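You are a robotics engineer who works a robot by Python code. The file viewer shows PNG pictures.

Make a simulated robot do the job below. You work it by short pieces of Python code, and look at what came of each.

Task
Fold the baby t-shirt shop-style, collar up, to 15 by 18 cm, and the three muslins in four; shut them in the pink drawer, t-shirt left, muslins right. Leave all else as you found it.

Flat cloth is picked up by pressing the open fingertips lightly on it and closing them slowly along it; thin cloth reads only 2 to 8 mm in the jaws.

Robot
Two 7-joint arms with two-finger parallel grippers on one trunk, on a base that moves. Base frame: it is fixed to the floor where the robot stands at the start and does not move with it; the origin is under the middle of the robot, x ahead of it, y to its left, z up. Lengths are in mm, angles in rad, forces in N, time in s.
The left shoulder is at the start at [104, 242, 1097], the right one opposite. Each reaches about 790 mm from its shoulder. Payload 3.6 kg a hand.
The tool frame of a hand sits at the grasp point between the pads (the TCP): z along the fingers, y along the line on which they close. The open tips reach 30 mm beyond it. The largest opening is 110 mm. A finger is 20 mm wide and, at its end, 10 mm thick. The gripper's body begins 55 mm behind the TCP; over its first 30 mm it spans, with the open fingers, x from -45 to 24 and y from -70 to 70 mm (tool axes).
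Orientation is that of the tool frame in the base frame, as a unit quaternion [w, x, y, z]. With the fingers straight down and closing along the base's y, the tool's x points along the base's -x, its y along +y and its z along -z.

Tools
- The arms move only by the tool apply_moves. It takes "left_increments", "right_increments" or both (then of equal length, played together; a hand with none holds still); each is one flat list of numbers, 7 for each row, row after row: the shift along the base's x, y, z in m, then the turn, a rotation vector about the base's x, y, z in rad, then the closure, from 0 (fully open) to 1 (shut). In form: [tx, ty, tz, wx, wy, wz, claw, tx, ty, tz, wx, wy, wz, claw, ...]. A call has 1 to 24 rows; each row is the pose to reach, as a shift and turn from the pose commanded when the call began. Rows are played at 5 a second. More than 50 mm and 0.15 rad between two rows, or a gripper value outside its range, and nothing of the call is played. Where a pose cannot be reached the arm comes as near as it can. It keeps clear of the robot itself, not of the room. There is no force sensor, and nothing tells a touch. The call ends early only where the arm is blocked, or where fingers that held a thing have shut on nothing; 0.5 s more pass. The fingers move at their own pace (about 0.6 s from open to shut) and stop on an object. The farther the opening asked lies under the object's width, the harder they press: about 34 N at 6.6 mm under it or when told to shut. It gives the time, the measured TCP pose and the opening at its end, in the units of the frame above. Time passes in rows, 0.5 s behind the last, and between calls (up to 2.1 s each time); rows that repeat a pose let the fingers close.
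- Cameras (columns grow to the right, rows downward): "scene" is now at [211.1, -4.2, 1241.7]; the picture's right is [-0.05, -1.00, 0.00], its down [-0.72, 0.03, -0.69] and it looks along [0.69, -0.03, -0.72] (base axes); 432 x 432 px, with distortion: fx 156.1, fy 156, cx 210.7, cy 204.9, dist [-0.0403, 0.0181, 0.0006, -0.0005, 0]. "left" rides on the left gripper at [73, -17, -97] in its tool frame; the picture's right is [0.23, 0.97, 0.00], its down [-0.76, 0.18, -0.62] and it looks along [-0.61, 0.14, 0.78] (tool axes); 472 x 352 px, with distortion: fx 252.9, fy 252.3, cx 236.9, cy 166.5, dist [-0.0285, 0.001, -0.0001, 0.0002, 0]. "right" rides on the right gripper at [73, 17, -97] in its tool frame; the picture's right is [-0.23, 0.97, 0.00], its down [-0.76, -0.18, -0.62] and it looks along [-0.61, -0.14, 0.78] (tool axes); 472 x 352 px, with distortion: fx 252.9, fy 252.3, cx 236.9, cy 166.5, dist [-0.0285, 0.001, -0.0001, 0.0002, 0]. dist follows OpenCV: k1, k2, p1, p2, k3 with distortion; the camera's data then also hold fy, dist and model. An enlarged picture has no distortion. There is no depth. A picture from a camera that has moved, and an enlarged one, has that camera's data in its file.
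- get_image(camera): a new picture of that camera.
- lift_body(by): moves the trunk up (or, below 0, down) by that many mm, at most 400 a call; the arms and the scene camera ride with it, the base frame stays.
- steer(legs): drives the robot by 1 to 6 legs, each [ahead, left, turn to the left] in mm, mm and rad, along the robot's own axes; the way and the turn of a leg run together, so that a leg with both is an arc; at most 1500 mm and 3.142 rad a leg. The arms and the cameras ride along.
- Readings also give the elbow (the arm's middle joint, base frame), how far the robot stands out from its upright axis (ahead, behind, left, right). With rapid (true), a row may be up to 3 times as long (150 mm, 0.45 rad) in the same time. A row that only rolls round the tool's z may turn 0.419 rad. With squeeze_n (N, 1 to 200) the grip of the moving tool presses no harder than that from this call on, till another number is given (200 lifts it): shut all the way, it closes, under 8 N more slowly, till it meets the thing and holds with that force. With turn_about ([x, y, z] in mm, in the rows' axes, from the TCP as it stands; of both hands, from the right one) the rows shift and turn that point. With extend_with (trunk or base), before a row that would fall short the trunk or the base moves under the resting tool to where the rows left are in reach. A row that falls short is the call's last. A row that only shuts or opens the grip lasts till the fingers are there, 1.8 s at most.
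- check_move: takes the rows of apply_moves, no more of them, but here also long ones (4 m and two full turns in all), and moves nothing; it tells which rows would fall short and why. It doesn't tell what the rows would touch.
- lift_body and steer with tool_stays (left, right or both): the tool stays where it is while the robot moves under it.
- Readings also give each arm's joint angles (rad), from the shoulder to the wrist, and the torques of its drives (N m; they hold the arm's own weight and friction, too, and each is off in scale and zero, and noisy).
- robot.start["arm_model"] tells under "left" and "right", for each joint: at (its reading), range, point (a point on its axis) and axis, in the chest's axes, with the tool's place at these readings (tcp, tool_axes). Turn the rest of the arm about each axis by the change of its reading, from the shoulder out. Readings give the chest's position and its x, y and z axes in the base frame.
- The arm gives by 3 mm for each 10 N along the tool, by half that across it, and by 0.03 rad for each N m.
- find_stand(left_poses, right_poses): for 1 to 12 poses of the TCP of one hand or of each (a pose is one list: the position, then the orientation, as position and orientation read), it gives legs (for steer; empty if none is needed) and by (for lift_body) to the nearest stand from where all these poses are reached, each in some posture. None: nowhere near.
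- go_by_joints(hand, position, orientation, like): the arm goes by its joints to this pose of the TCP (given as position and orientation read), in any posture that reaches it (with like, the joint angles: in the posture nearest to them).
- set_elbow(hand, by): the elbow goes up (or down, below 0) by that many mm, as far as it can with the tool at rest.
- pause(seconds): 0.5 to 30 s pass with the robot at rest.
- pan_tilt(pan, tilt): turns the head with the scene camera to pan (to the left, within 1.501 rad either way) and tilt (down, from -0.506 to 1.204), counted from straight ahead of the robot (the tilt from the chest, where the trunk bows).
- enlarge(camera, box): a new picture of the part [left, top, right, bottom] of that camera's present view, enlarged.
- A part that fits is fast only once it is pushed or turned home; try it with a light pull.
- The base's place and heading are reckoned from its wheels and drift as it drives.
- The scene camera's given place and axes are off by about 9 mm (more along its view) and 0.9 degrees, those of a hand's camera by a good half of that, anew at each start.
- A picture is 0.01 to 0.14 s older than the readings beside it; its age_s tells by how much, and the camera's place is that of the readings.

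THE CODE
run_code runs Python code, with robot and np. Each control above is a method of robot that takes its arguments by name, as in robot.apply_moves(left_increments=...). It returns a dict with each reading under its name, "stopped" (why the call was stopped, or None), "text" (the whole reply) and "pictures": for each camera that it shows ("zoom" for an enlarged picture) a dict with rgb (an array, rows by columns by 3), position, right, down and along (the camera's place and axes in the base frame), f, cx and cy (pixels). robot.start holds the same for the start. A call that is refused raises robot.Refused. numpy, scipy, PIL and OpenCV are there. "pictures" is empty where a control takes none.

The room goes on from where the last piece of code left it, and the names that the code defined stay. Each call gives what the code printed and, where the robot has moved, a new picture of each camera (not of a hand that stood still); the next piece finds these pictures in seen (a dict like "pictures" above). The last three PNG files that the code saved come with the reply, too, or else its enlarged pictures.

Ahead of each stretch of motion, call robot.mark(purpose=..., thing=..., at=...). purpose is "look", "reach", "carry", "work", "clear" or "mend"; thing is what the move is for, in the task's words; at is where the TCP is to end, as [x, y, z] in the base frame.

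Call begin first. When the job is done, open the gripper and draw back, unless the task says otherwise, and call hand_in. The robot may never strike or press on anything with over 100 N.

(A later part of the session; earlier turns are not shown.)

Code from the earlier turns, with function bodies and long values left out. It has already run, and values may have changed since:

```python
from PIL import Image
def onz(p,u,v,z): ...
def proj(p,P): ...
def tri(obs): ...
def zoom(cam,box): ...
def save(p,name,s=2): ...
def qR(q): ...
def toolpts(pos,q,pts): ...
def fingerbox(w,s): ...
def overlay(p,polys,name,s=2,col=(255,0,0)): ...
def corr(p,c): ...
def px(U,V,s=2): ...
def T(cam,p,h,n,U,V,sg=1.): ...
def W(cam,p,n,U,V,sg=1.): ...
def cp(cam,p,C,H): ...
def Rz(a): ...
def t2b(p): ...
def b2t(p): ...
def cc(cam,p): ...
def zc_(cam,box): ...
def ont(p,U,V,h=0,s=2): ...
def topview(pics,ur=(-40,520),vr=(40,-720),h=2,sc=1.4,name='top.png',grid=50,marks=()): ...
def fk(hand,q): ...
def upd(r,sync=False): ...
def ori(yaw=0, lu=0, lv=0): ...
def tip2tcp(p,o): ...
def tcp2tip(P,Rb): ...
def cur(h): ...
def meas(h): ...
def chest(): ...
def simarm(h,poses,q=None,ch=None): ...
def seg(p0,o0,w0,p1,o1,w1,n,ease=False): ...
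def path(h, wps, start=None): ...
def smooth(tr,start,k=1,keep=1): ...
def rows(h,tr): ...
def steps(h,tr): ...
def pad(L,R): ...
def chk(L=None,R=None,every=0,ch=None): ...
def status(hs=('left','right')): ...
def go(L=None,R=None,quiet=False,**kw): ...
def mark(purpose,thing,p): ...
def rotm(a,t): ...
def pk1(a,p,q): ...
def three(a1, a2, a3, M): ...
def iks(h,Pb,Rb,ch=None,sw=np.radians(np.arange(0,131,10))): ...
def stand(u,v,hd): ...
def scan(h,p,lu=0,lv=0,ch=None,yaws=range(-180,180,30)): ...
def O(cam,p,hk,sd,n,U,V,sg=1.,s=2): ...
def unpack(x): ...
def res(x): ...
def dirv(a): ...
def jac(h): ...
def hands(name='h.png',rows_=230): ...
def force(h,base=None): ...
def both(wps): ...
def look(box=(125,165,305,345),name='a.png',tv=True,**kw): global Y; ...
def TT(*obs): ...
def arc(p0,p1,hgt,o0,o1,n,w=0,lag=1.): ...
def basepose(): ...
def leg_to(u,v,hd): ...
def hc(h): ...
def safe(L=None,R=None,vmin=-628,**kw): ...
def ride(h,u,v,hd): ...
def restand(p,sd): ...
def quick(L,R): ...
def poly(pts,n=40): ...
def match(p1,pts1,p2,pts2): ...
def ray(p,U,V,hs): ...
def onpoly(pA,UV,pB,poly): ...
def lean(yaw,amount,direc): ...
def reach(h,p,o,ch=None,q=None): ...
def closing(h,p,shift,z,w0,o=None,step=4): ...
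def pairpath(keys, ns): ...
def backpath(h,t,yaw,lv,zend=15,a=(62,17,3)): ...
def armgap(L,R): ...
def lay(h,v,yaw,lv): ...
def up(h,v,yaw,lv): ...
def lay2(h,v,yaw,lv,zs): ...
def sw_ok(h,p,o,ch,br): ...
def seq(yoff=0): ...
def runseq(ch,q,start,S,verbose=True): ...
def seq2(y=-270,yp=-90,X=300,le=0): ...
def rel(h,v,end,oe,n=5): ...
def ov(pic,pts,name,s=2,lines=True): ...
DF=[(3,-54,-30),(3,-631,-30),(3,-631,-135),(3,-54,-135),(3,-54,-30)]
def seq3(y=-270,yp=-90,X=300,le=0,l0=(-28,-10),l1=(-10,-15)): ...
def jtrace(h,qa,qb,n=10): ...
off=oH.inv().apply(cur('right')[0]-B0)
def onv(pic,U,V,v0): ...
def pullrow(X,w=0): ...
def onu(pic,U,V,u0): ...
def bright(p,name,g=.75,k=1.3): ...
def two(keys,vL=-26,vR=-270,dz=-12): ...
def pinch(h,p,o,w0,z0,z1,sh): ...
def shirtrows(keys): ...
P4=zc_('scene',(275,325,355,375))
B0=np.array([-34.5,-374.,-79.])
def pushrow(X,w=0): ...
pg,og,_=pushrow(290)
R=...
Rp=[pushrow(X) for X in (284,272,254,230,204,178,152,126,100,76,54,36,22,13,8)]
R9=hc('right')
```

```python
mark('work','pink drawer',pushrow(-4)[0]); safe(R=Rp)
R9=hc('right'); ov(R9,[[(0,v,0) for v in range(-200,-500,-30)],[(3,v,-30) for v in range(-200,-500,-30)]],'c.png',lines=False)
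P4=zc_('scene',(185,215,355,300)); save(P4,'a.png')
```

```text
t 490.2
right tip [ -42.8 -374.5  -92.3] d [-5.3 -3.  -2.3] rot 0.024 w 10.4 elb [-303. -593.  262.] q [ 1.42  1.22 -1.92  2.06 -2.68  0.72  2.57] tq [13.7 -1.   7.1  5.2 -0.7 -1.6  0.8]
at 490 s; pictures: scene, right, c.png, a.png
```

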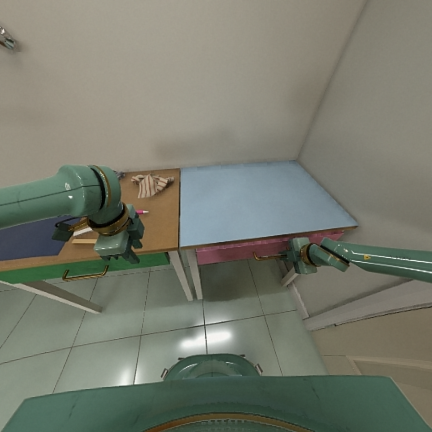

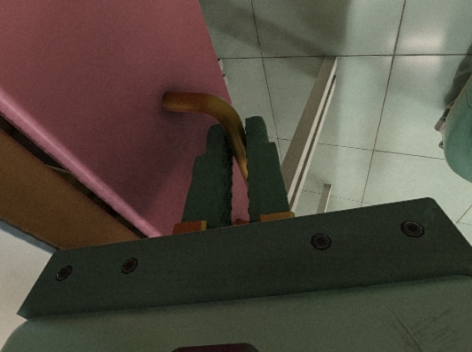

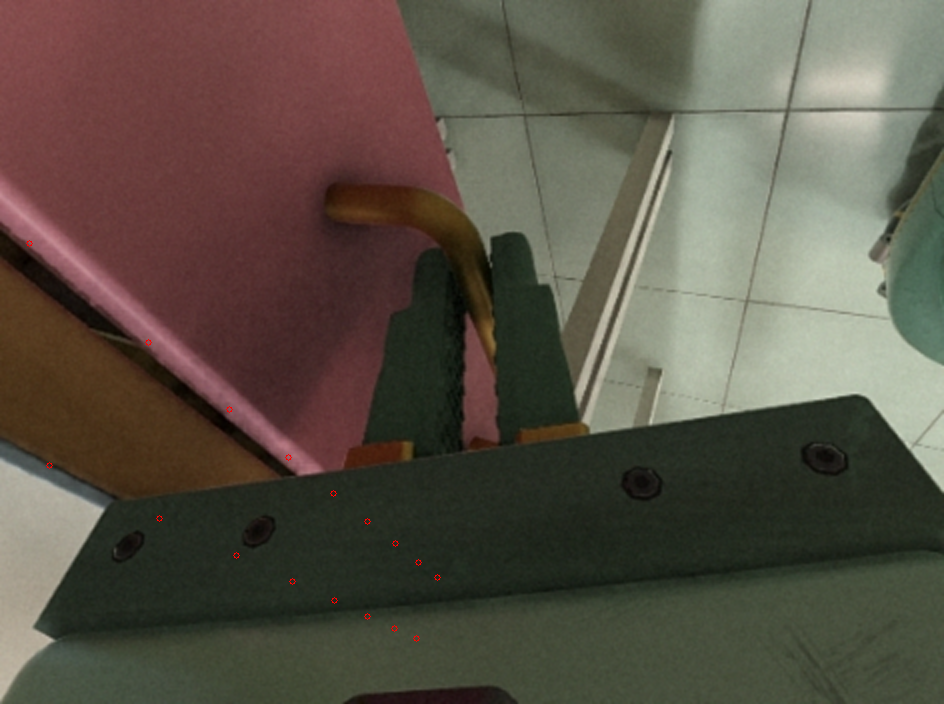

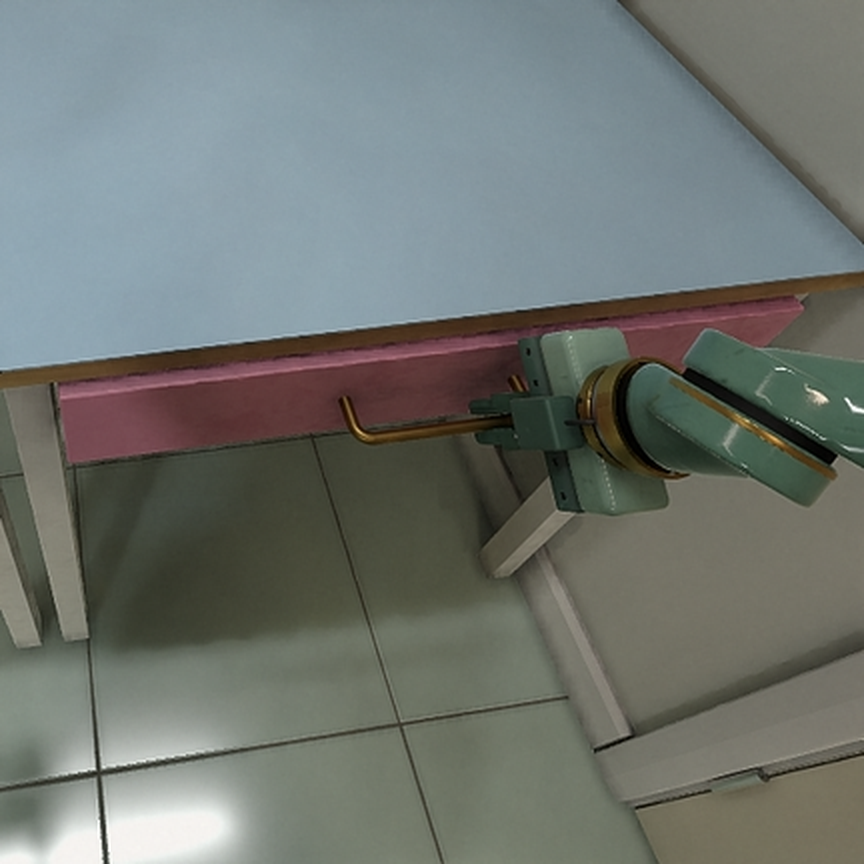

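```python
safe(R=[pushrow(X) for X in (3,-2,-6)])
d=meas('right')[0]-cur('right')[0]; t0=meas('right')[0][0]
if d[0]>-7:
    safe(R=[pushrow(-9.5)]); print('moved',meas('right')[0][0]-t0)
R9=hc('right'); save(R9,'c.png'); P4=zc_('scene',(185,215,355,300)); save(P4,'a.png')
```

```text
t 491.2
right tip [ -28.7 -374.4  -92.5] d [-5.2 -2.9 -2.5] rot 0.025 w 10.4 elb [-293. -590.  261.] q [ 1.43  1.18 -1.92  2.02 -2.63  0.72  2.54] tq [13.6 -0.7  7.2  5.1 -0.7 -1.5  0.8]
t 491.7
right tip [ -27.1 -374.5  -92.5] d [-7.1 -3.  -2.5] rot 0.023 w 10.4 elb [-292. -589.  261.] q [ 1.43  1.18 -1.92  2.01 -2.62  0.72  2.54] tq [15.8 -1.2  8.2  3.1 -1.  -1.7  0.9]
moved 1.5626752605302308
at 492 s; pictures: scene, right, c.png, a.png
```

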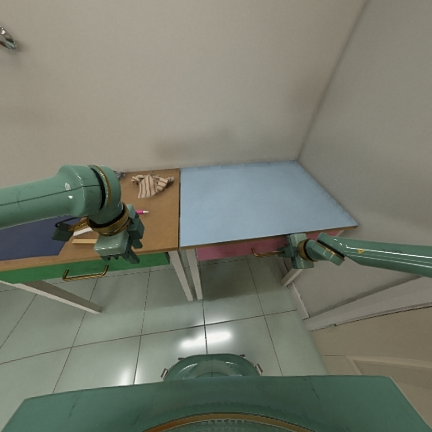

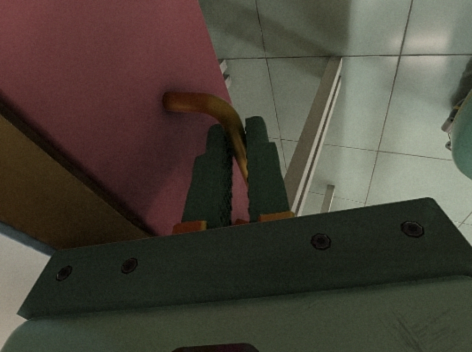

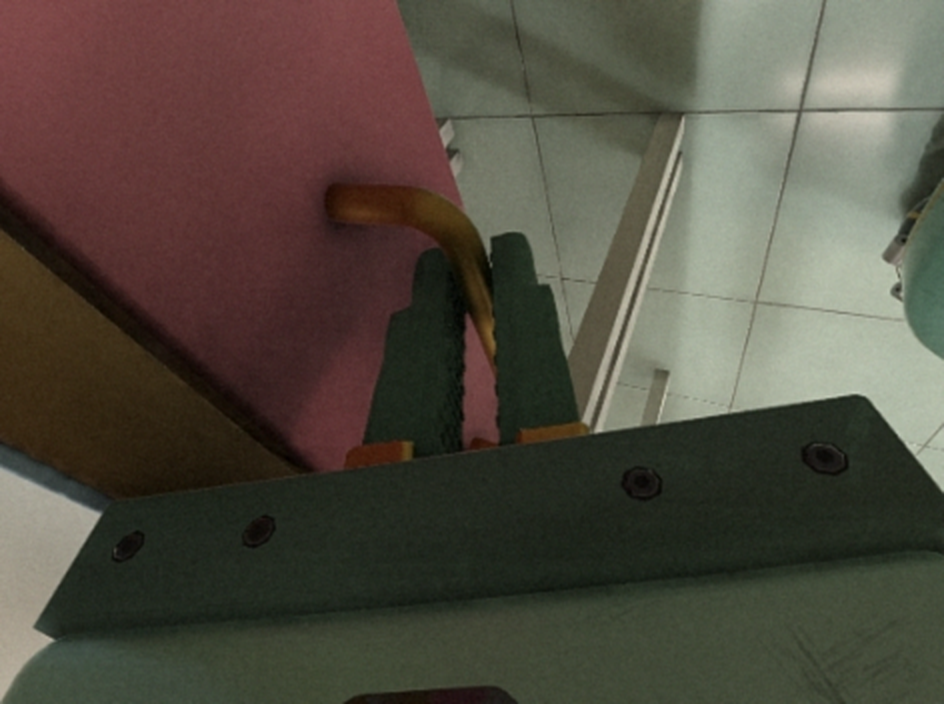

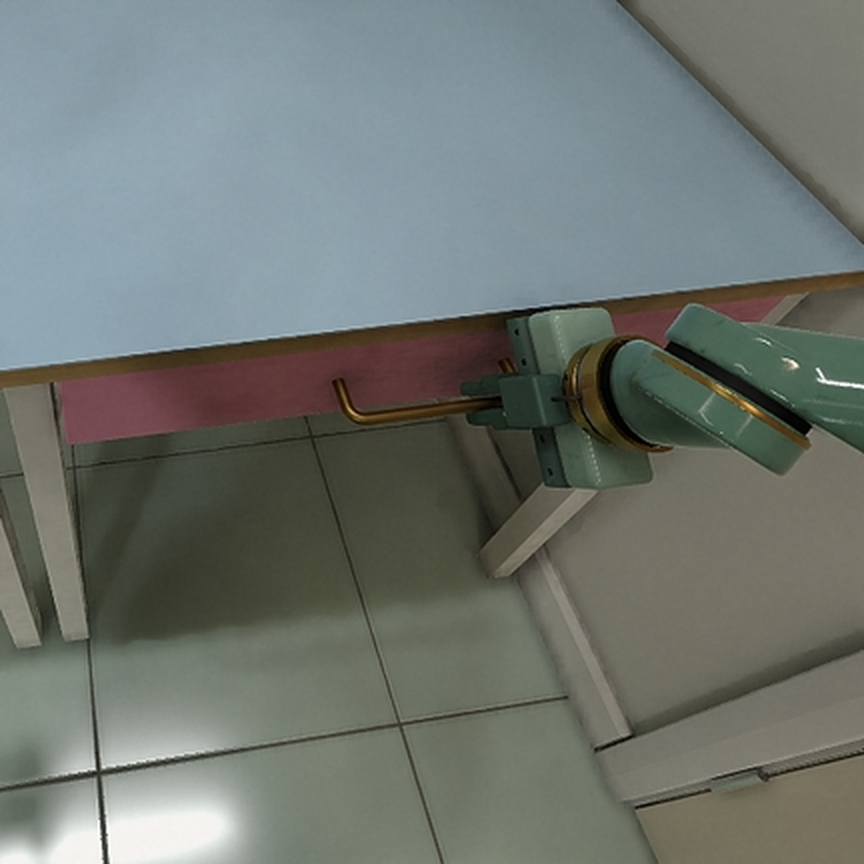

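```python
pm=meas('right')[0]; oc=cur('right')[1]; ax=-oc.apply([0,0,1])
p1=np.array([pm[0]+0.5,pm[1]+1,pm[2]+1])
R=path('right',[(p1,oc,0,1),(p1,oc,25,1),(p1+ax*35,oc,25,2),(p1+ax*90,oc,34,2),((-95,-440,75),ori(-270,-8,-6),60,3)])
print(quick(None,R),steps('right',R)); mark('clear','pink drawer',R[-1][0]); safe(R=R,squeeze_n=200)
P4=zc_('scene',(175,195,375,310)); ov(P4,[[(3,-272,-81),(-30,-272,-81),(-30,-411,-81),(3,-411,-81)],DF],'a.png')
s=robot.get_image(camera='scene')['pictures']['scene']; save(s,'s.png')
B1=zc_('scene',(0,150,200,290)); save(B1,'b.png')
```

```text
('every row is in reach', (np.float64(-613.0), array([ 1.88,  1.48, -1.76,  2.22, -2.09,  1.55,  1.77]))) (np.float64(35.057786254800696), 0.11590200017827332)
t 494.2
right tip [ -95.5 -440.1   75.5] d [-0.5 -0.1  0.5] rot 0.005 w 60.3 elb [-373. -613.  319.] q [ 1.79  1.49 -1.66  2.23 -2.1   1.57  1.75] tq [ 7.7  0.3  4.2  0.2 -0.2 -0.   0.1]
at 494 s; pictures: scene, right, a.png, s.png, b.png
```

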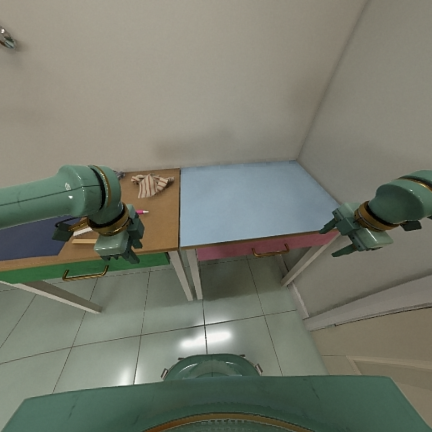

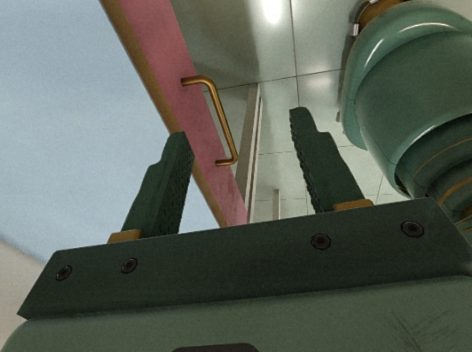

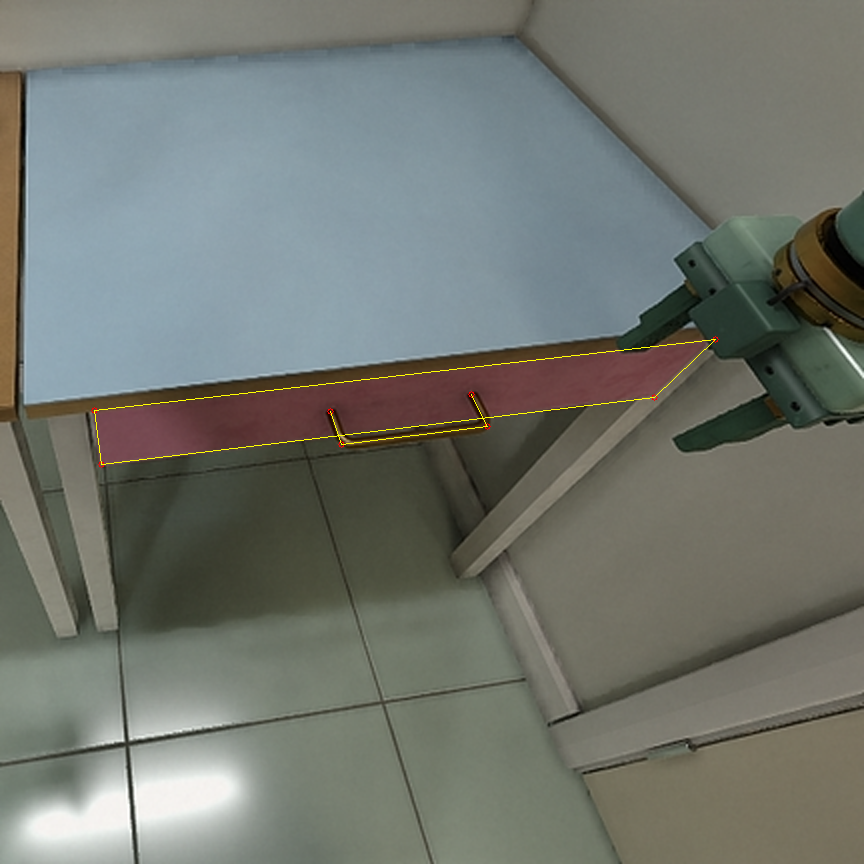

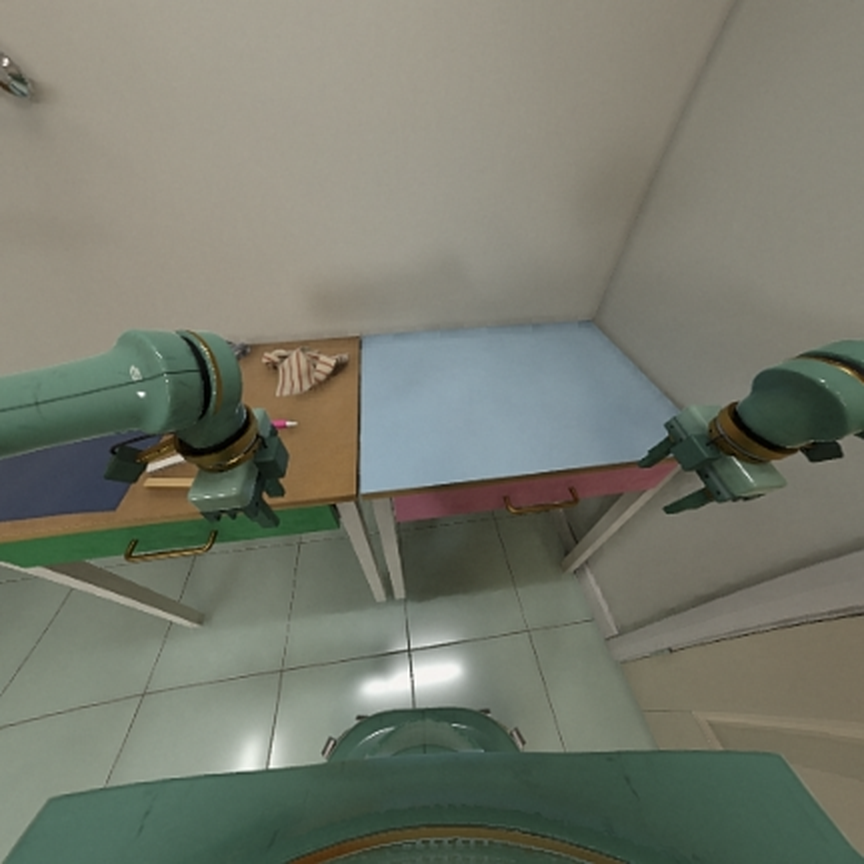

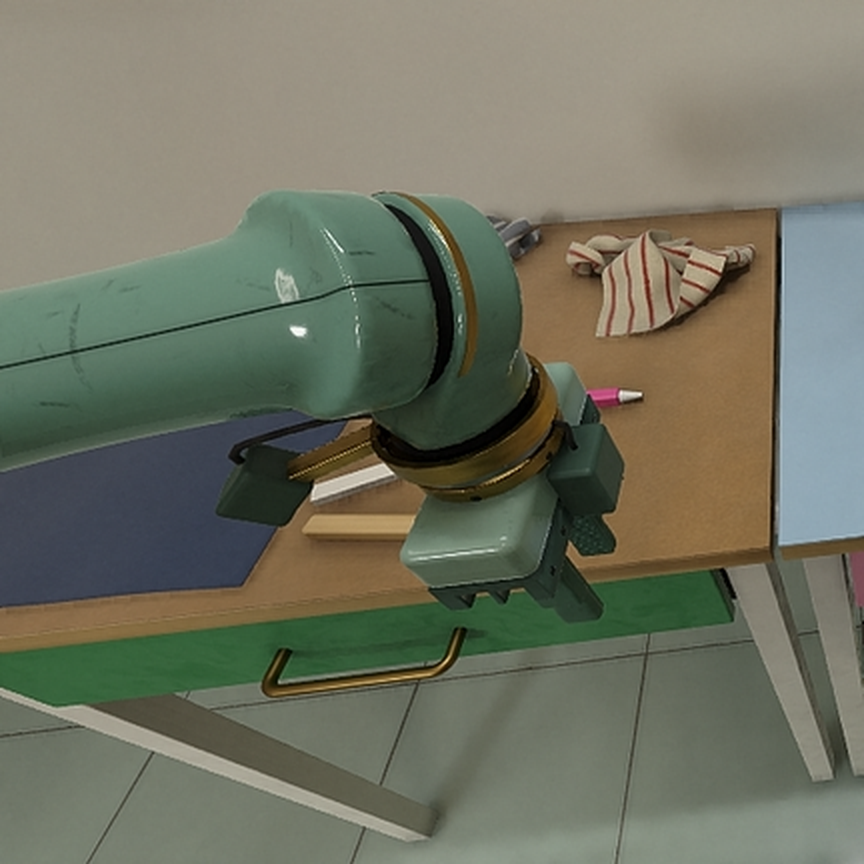

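```python
s0=cc('scene',robot.start['pictures']['scene']); s1=cc('scene',robot.get_image(camera='scene')['pictures']['scene'])
a=topview([s0],ur=(-160,520),vr=(760,-120),h=2,sc=1.0,name=None,grid=0); b=topview([s1],ur=(-160,520),vr=(760,-120),h=2,sc=1.0,name=None,grid=0)
Image.fromarray(np.vstack([a,b])).save('cmp.png'); save(robot.start['pictures']['scene'],'s0.png')
```

```text
at 494 s; pictures: cmp.png, s0.png
```

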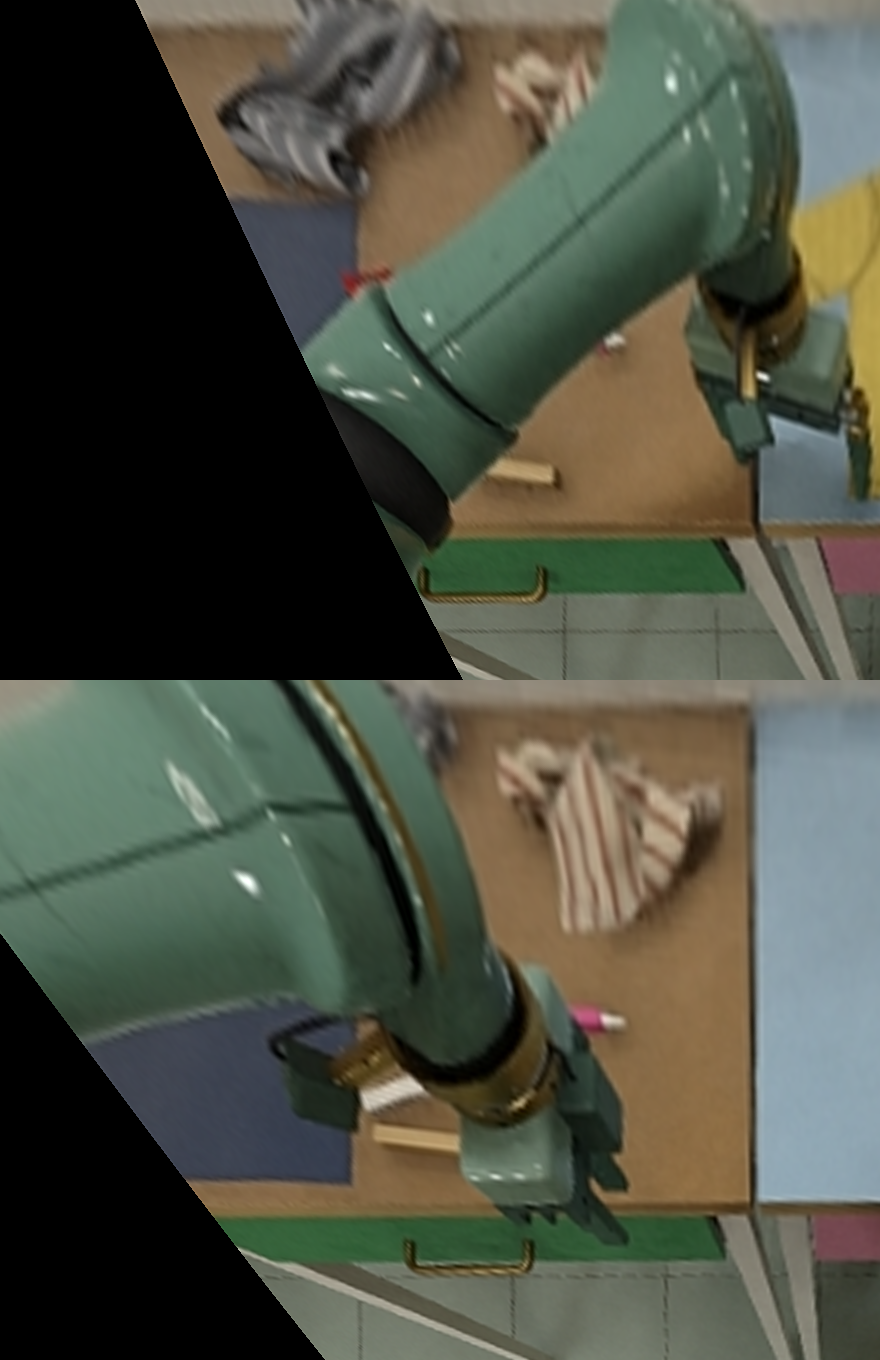

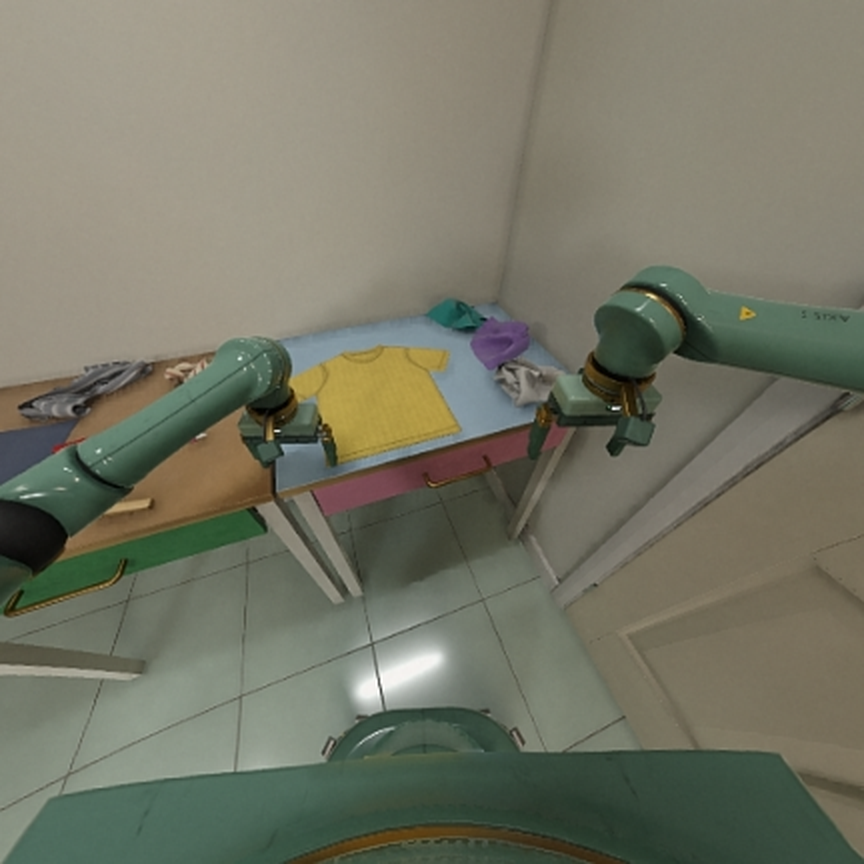

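Request:
hand_in()

```text
Handed in.
```

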